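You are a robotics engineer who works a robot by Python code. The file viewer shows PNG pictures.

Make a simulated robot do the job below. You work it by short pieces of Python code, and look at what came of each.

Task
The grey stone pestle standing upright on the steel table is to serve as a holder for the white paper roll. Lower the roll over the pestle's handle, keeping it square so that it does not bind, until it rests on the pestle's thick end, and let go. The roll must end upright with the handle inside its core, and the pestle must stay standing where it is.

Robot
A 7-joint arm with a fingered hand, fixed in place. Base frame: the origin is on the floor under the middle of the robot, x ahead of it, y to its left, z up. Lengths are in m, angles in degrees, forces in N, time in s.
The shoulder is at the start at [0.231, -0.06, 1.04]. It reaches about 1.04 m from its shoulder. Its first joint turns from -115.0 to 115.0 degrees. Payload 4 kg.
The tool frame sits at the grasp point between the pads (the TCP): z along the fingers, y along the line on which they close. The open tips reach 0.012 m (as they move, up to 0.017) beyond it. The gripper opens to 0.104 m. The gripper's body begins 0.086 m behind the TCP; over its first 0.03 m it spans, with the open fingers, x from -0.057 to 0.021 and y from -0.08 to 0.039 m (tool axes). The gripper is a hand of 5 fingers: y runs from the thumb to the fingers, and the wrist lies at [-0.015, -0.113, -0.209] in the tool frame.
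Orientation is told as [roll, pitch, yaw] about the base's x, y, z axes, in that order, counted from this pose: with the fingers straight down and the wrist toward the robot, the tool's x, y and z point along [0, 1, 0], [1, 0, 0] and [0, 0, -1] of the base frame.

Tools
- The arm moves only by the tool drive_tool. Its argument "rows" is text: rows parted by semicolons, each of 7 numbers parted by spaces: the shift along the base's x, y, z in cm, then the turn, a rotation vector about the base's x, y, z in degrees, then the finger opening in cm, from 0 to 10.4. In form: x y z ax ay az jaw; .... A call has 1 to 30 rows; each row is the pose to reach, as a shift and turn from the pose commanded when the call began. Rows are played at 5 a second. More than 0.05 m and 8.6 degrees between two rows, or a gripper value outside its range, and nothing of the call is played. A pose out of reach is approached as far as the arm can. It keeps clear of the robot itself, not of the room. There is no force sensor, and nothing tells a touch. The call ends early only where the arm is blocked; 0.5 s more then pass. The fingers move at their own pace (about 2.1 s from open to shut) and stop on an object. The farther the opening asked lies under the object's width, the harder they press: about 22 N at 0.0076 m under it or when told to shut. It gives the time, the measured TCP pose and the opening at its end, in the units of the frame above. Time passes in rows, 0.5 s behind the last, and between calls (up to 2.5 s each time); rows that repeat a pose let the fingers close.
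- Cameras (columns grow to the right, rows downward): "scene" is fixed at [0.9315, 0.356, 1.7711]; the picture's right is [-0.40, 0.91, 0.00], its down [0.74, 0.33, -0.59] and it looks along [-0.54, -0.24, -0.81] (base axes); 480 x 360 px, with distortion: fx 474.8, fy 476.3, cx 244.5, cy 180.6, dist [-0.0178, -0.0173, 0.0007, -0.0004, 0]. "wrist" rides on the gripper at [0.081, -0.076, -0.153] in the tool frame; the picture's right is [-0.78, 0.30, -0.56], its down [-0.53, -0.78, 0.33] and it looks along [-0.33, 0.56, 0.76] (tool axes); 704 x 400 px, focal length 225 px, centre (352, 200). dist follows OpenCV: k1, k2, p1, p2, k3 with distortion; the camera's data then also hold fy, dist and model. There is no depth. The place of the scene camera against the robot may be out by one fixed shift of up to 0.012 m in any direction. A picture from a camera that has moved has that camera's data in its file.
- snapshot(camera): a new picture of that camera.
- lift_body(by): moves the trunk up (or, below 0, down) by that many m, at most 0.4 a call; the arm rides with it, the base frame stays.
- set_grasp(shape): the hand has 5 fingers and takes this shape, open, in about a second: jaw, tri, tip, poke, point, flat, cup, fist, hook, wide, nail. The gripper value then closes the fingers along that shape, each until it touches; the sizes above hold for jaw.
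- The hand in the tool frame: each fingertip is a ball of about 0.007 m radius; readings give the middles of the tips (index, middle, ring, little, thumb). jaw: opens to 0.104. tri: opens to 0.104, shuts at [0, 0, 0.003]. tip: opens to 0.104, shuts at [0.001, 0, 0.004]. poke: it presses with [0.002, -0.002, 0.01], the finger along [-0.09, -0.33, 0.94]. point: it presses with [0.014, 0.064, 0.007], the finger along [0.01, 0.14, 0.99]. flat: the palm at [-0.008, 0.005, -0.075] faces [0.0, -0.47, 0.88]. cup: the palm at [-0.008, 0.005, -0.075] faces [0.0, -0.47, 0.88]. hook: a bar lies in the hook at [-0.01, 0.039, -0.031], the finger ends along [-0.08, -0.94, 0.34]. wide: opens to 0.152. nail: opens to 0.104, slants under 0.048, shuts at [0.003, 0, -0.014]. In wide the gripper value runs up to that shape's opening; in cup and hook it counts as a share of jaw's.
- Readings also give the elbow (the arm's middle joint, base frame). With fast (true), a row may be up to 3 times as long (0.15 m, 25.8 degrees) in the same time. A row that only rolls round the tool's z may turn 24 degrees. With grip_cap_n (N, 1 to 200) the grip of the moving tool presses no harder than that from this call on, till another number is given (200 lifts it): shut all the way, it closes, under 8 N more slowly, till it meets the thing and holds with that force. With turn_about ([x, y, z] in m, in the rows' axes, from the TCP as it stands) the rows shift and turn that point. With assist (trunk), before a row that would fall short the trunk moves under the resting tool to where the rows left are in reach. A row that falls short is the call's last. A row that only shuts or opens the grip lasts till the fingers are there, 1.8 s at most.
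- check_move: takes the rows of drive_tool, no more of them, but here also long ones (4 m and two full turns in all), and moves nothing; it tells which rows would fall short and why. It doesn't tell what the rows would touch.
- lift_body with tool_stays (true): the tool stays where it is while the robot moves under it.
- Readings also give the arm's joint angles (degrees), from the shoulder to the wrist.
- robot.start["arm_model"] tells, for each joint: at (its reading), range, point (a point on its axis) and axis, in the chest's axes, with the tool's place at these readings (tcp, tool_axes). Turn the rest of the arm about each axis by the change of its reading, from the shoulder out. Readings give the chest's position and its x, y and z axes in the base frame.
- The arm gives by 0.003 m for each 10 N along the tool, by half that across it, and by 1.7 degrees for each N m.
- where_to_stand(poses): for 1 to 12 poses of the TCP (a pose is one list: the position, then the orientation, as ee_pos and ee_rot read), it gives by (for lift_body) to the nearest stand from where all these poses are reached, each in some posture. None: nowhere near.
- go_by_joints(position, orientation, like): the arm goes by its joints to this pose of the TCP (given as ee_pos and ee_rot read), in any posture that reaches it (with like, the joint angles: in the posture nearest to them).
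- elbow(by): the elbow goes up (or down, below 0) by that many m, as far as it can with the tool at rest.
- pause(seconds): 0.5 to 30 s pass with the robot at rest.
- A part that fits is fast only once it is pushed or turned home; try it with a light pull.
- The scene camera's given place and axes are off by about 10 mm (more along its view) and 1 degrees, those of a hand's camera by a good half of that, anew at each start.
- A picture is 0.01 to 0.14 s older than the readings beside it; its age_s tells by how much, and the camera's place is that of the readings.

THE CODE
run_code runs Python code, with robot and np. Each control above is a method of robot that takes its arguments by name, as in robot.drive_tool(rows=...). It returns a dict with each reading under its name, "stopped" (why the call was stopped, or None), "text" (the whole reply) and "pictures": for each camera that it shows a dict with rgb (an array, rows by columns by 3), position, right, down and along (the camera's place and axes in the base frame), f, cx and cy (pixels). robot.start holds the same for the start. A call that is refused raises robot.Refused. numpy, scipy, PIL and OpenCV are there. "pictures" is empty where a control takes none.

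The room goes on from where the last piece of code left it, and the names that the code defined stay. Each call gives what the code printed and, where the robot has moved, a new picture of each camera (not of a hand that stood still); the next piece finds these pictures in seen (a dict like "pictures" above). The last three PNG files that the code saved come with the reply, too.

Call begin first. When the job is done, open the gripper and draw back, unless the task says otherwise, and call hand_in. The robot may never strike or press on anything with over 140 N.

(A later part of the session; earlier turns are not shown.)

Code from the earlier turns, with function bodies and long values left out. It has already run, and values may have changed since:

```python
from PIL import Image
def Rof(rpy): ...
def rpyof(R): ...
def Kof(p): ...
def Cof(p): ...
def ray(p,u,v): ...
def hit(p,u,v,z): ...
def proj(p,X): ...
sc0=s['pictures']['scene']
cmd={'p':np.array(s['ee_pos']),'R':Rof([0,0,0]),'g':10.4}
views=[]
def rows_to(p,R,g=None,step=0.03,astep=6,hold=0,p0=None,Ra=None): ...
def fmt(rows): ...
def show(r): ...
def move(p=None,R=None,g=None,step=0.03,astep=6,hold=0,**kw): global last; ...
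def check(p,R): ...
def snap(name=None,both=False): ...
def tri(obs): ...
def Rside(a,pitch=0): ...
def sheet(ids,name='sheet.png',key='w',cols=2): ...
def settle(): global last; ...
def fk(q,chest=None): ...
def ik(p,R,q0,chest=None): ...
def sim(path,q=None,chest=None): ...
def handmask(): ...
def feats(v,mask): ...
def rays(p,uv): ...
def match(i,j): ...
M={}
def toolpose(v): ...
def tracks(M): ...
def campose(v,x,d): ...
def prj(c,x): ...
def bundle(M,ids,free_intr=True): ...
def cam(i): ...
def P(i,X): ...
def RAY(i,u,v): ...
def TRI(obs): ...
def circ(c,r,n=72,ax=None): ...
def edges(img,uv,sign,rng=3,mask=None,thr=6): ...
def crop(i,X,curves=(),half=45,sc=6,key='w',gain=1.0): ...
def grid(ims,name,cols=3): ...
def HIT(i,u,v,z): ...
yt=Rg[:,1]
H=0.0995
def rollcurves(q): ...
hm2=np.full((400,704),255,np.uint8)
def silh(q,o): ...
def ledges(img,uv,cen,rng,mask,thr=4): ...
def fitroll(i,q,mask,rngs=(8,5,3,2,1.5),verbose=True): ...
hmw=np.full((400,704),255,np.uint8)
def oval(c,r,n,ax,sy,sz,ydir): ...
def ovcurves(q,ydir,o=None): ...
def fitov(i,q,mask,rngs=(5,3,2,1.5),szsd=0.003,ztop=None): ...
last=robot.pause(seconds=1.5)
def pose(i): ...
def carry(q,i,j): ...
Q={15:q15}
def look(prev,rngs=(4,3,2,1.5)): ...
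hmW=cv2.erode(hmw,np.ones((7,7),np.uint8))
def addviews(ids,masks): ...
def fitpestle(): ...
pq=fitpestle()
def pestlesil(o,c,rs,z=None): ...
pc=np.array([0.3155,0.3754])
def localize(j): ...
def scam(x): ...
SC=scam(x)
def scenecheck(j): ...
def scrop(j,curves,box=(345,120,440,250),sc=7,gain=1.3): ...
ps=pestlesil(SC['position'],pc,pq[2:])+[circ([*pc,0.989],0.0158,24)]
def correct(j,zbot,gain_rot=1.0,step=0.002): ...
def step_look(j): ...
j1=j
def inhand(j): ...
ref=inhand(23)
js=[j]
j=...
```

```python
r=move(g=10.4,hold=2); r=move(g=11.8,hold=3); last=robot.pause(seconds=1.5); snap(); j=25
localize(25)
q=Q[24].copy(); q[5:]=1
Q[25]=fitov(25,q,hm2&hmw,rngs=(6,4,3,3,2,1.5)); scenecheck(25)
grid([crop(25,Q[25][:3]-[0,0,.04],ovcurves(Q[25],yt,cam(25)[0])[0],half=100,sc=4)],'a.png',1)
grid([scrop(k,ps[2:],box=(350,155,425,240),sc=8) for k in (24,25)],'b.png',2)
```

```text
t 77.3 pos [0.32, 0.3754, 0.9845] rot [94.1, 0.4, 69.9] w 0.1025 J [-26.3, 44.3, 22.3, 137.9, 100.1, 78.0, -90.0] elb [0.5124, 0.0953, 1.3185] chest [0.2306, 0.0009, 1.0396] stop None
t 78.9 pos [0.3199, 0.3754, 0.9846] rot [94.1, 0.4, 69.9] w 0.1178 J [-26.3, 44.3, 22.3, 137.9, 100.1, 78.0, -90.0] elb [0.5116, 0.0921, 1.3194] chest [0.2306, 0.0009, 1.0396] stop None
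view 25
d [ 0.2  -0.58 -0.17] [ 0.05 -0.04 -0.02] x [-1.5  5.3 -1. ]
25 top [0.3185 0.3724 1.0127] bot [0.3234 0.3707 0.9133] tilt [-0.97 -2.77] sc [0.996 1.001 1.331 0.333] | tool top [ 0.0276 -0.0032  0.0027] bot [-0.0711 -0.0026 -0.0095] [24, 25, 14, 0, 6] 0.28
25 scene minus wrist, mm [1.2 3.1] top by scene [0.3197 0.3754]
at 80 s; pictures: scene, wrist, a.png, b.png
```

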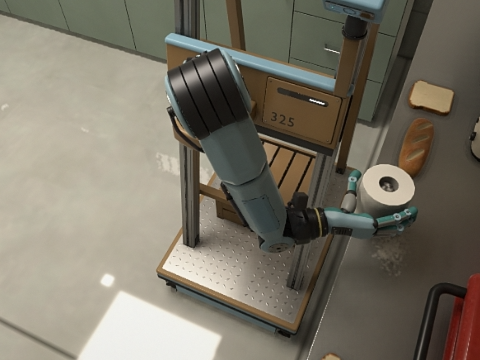

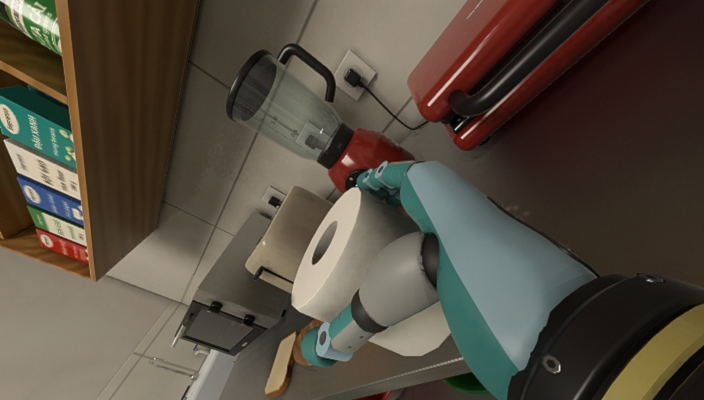

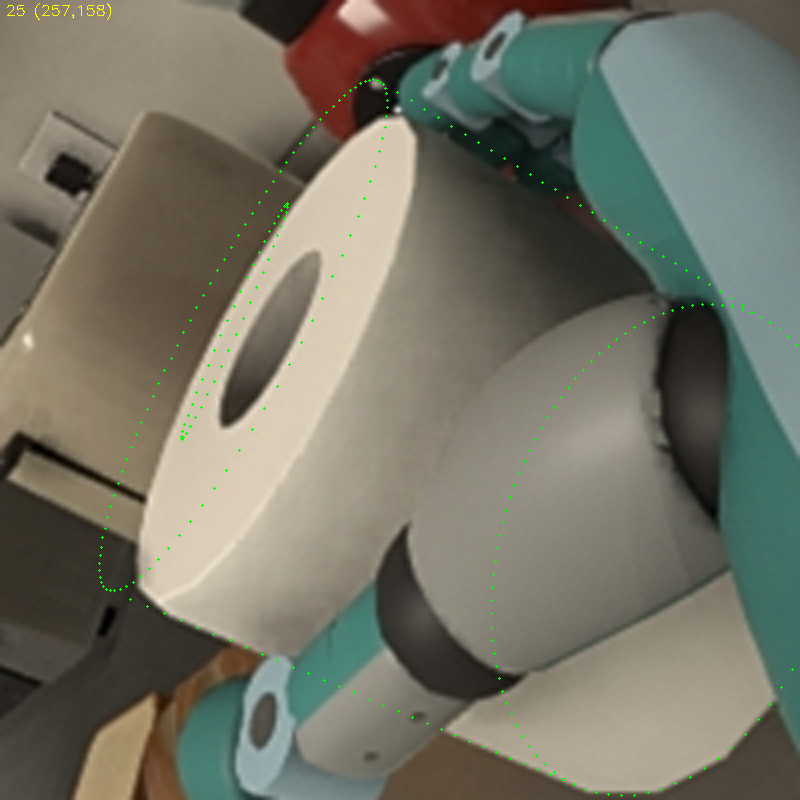

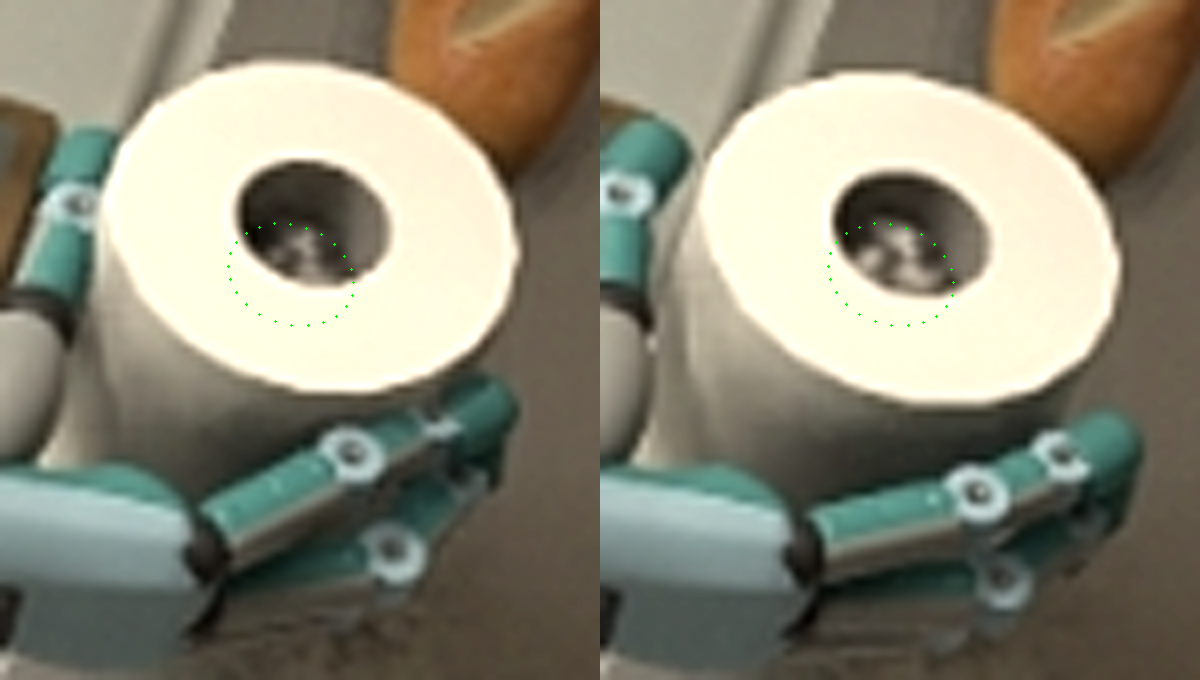

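```python
q25=fitroll(25,np.r_[pc,1.005,0,0],hm2&hmw,rngs=(4,3,2,1.5))
r=move(g=15.2,hold=3)
zz=cmd['R'][:,2].copy(); zz[2]=0; zz/=np.linalg.norm(zz)
r=move(cmd['p']-0.03*zz,step=0.005)
r=move(cmd['p']-0.09*zz,step=0.012); settle(); snap()
addviews([26],[hmW]); 
import io,contextlib
with contextlib.redirect_stdout(io.StringIO()): bundle(M,[i for i,v in enumerate(views) if 'f' in v])
q26=fitroll(26,q25,hmw,rngs=(3,2,1.5))
grid([crop(26,[*pc,0.93],rollcurves(q26)[0]+pestlesil(cam(26)[0],pc,pq[2:],np.linspace(.865,.9,8)),half=110,sc=4)],'a.png',1)
grid([scrop(k,ps[2:]+pestlesil(SC['position'],pc,pq[2:],np.linspace(.865,.9,8)),box=(345,155,425,250),sc=8) for k in (None,26)],'b.png',2)
```

```text
25 top [0.312  0.3768 1.0029] bot [0.3154 0.3759 0.9034] tilt [-0.52 -1.93] | tool top [ 0.0173 -0.0013  0.0096] bot [-0.0817 -0.0004 -0.0009] [96, 48, 13, 4, 0] 0.11
t 82.0 pos [0.3199, 0.3754, 0.9846] rot [94.1, 0.4, 69.9] w 0.152 J [-26.3, 44.3, 22.3, 137.9, 100.1, 78.0, -90.0] elb [0.5116, 0.0921, 1.3194] chest [0.2306, 0.0009, 1.0396] stop None
t 83.6 pos [0.3471, 0.3658, 0.9843] rot [94.1, 0.3, 69.9] w 0.152 J [-24.5, 44.0, 19.8, 135.9, 95.9, 79.4, -87.0] elb [0.5183, 0.0876, 1.3177] chest [0.2306, 0.0008, 1.0399] stop None
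t 85.7 pos [0.4322, 0.3338, 0.9842] rot [94.1, 0.3, 69.9] w 0.152 J [-18.3, 44.3, 14.8, 128.0, 85.2, 83.4, -78.0] elb [0.536, 0.0503, 1.3159] chest [0.2311, 0.0008, 1.0389] stop None
view 26
26 top [0.3158 0.3738 1.0036] bot [0.3192 0.3732 0.9041] tilt [-0.37 -1.92] | tool top [ 0.0099 -0.0023  0.1247] bot [-0.089  -0.0013  0.1142] [95, 48, 1, 26, 21] 0.18
at 86 s; pictures: scene, wrist, a.png, b.png
```

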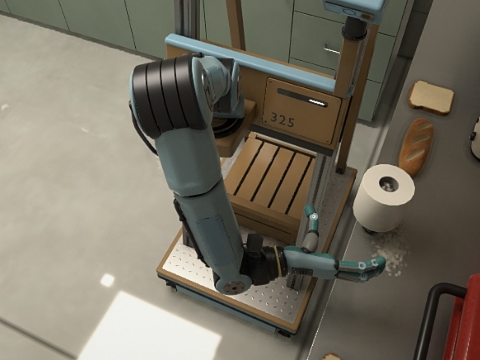

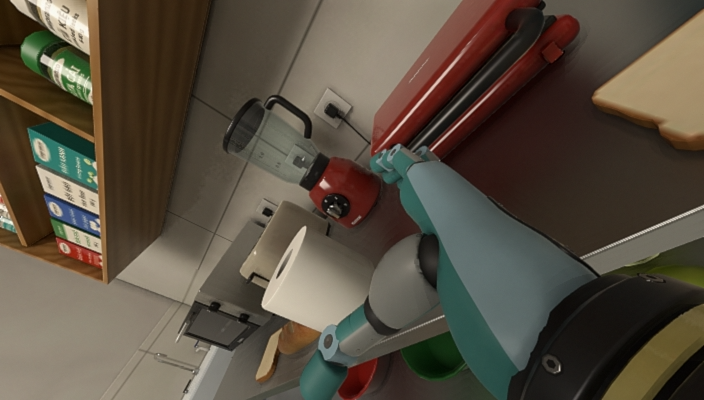

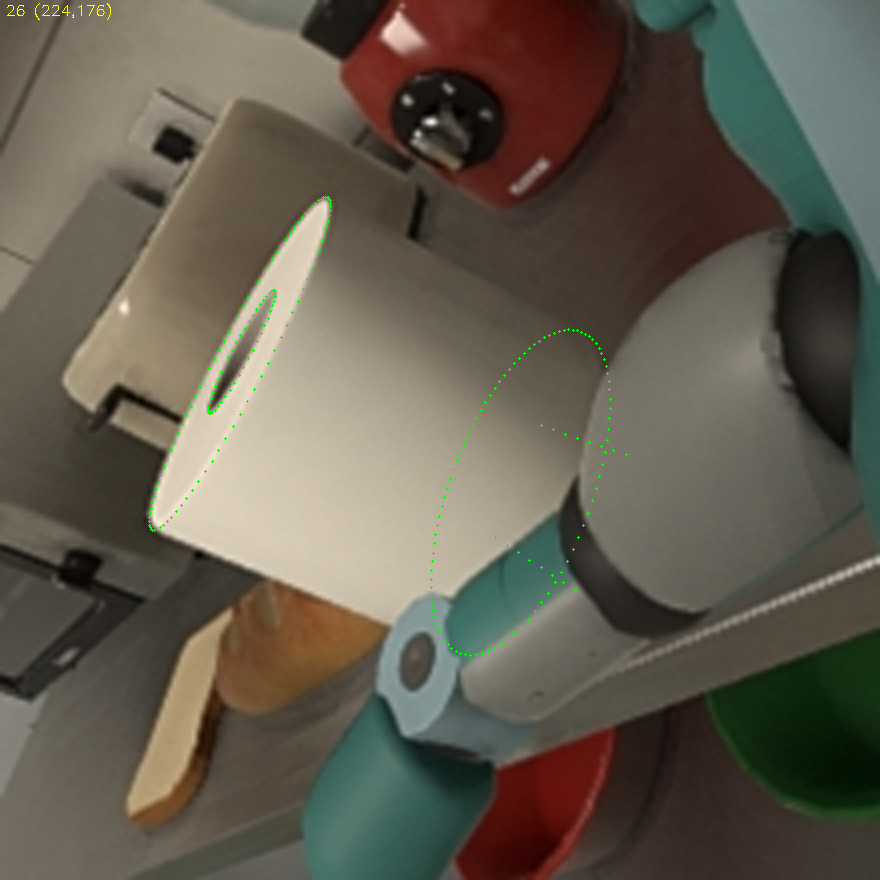

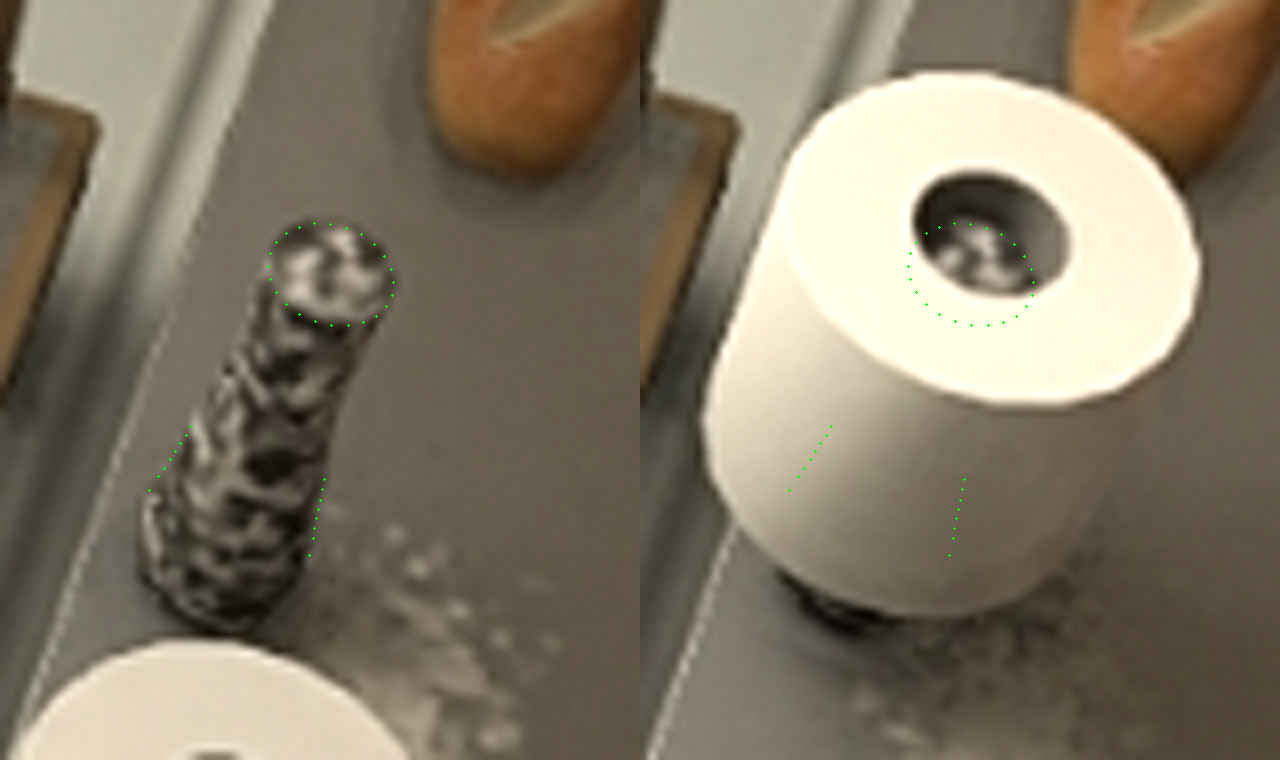

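```python
r=move([0.48,0.37,0.985],Rside(80),step=0.012,astep=2)
r=move([0.48,0.38,0.93],Rside(80),step=0.012); last=robot.pause(seconds=2); snap()
q27=fitroll(27,np.r_[0.3125,0.376,1.003,q26[3:]],hmw,rngs=(3,2,1.5))
grid([crop(27,[*pc,0.92],c,half=100,sc=4,gain=1.4) for c in ([],rollcurves(q27)[0]+pestlesil(cam(27)[0],pc,pq[2:],np.linspace(.865,.9,8)))],'a.png',2)
```

```text
t 88.0 pos [0.4797, 0.3701, 0.9847] rot [90.2, 0.2, 80.0] w 0.152 J [-21.6, 47.6, 14.6, 110.7, 75.3, 84.7, -65.4] elb [0.5429, 0.075, 1.2979] chest [0.2312, 0.0009, 1.0389] stop None
t 89.5 pos [0.481, 0.3804, 0.9297] rot [90.0, 0.0, 80.0] w 0.152 J [-23.0, 54.7, 14.0, 107.6, 75.1, 83.2, -69.5] elb [0.5646, 0.0929, 1.2506] chest [0.2309, 0.0, 1.0395] stop None
view 27
27 top [0.3132 0.3759 1.0029] bot [0.317  0.3749 0.9034] tilt [-0.58 -2.2 ] | tool top [ 0.073  -0.0339  0.1638] bot [-0.0265 -0.0342  0.1599] [79, 46, 28, 7, 30] 0.29
at 92 s; pictures: scene, wrist, a.png
```

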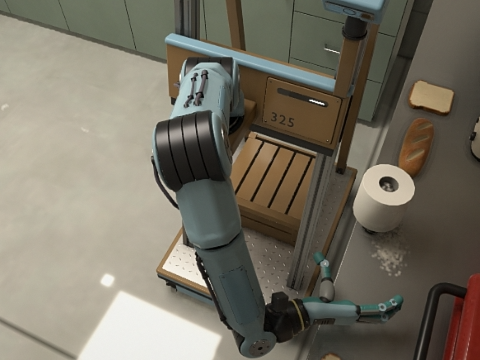

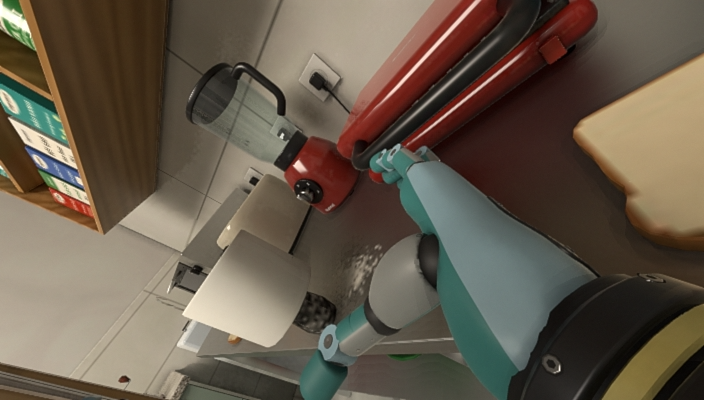

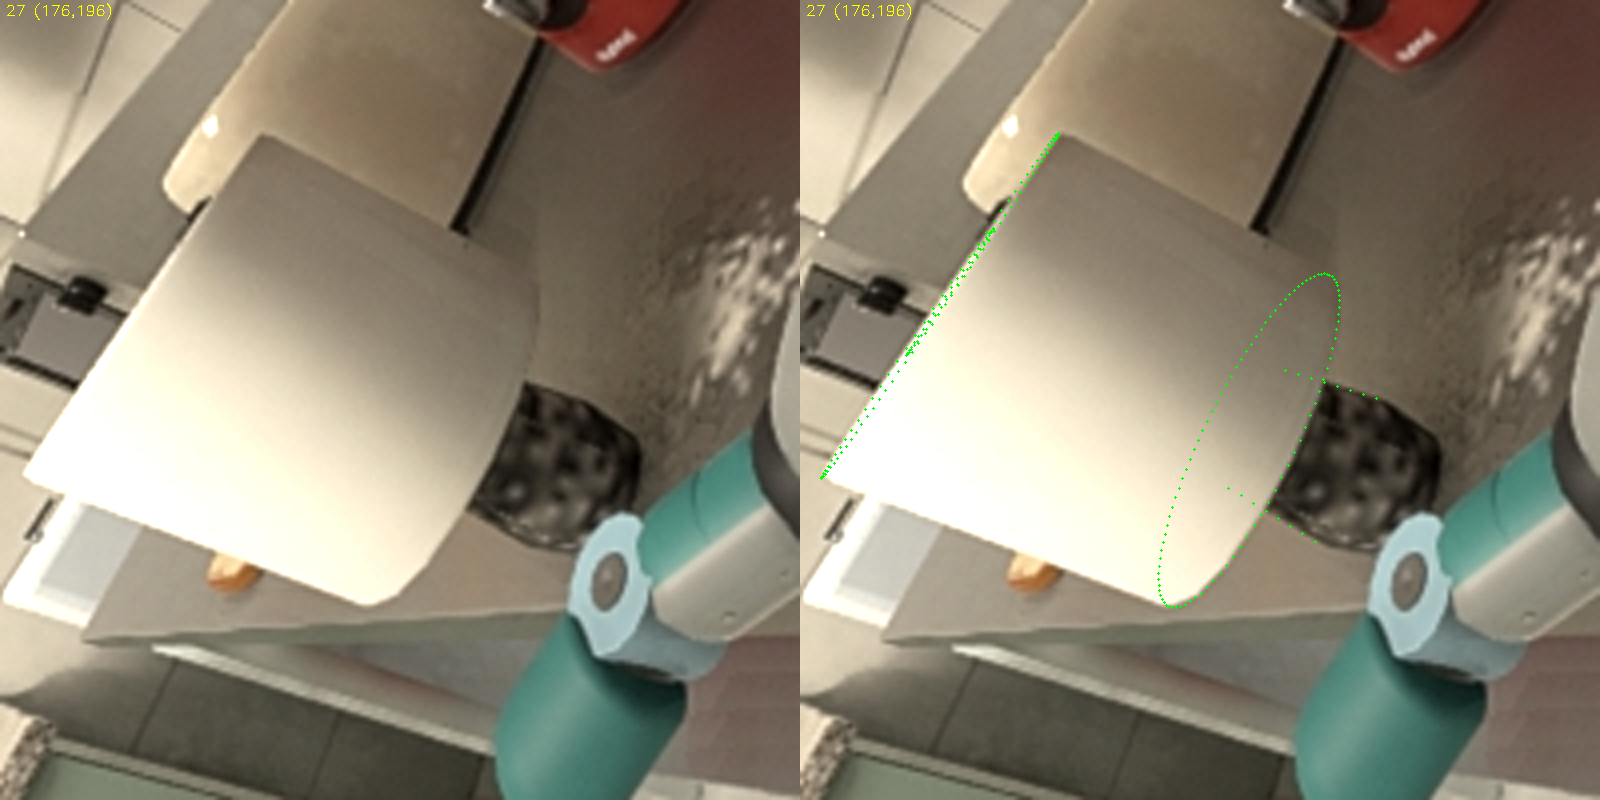

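```python
r=move([0.50,0.36,1.06],step=0.02)
r=move([0.60,0.24,1.15],Rside(70,25),step=0.02,astep=4); last=robot.pause(seconds=3); v=snap()
Image.fromarray(np.hstack([sc0['rgb'],v['s']['rgb']])).resize((1728,648),Image.BICUBIC).save('b.png')
print(np.abs(v['s']['rgb'][165:205,365:415].astype(float)-views[26]['s']['rgb'][165:205,365:415]).mean())
```

```text
t 93.5 pos [0.5004, 0.3592, 1.0602] rot [89.9, 0.0, 80.0] w 0.152 J [-19.2, 40.1, 15.2, 109.2, 74.6, 88.2, -57.1] elb [0.5106, 0.0485, 1.3378] chest [0.2308, -0.0001, 1.0396] stop None
t 95.9 pos [0.6005, 0.2406, 1.1495] rot [65.3, 0.3, 70.0] w 0.152 J [-9.4, 23.0, 5.7, 103.3, 63.3, 89.2, -53.8] elb [0.4322, -0.0226, 1.4133] chest [0.2308, -0.0004, 1.0396] stop None
view 28
6.333166666666667
at 99 s; pictures: scene, wrist, b.png
```

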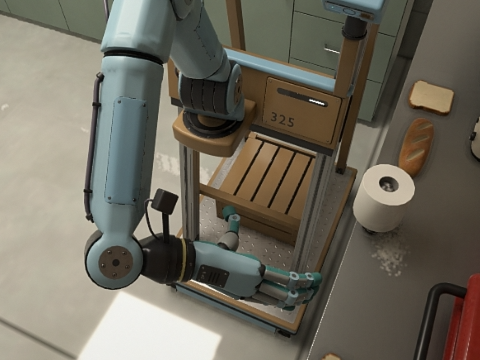

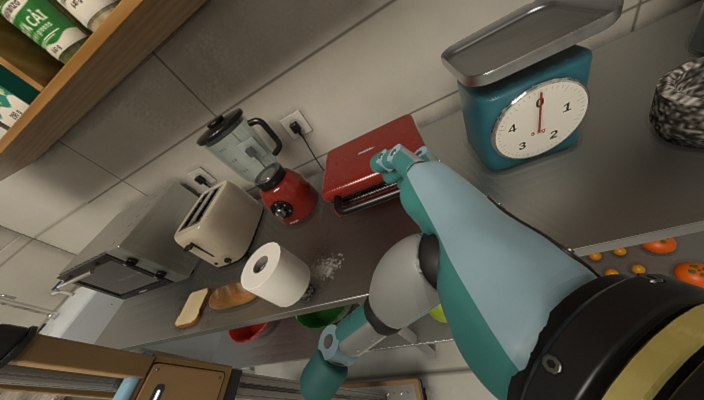

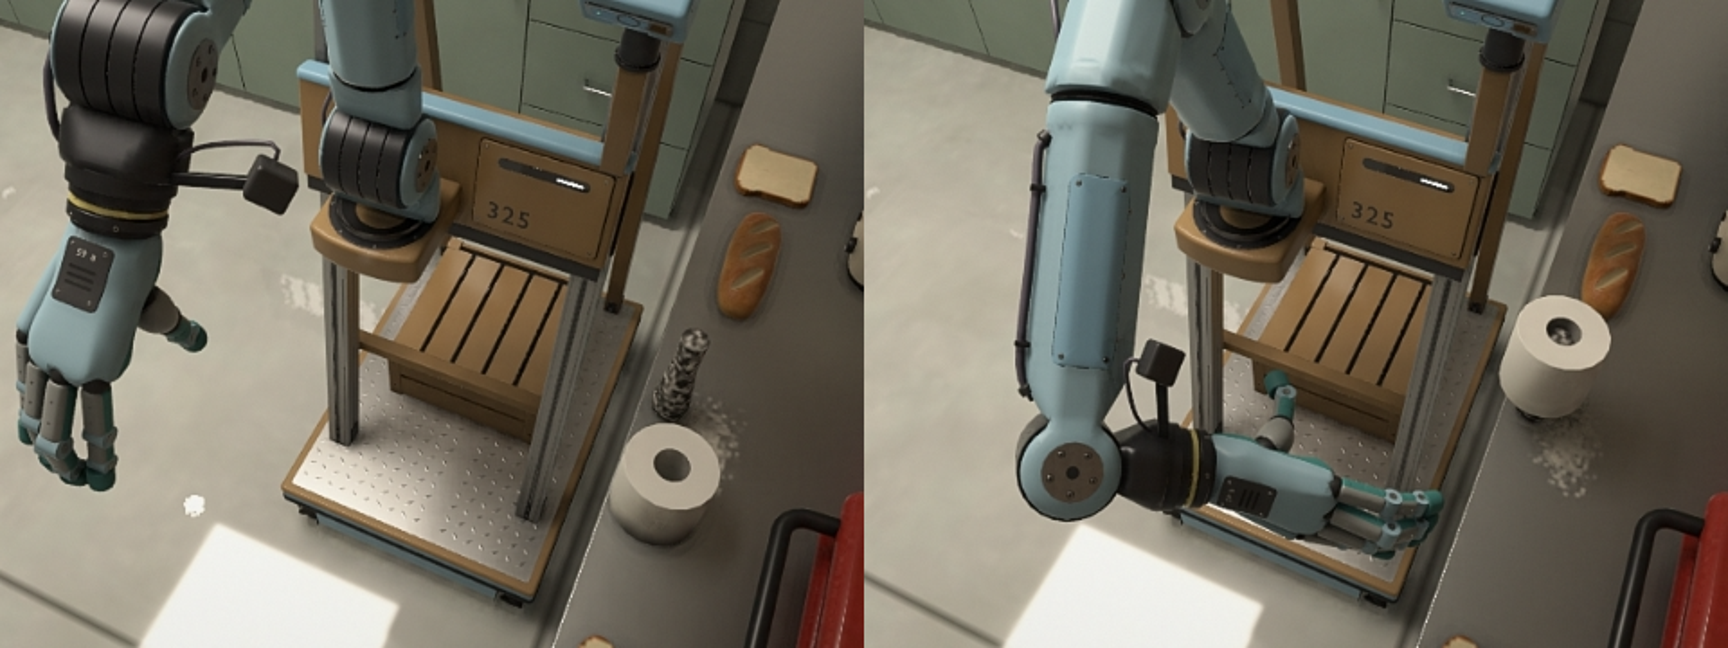

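Request:
hand_in()

```text
Handed in.
```

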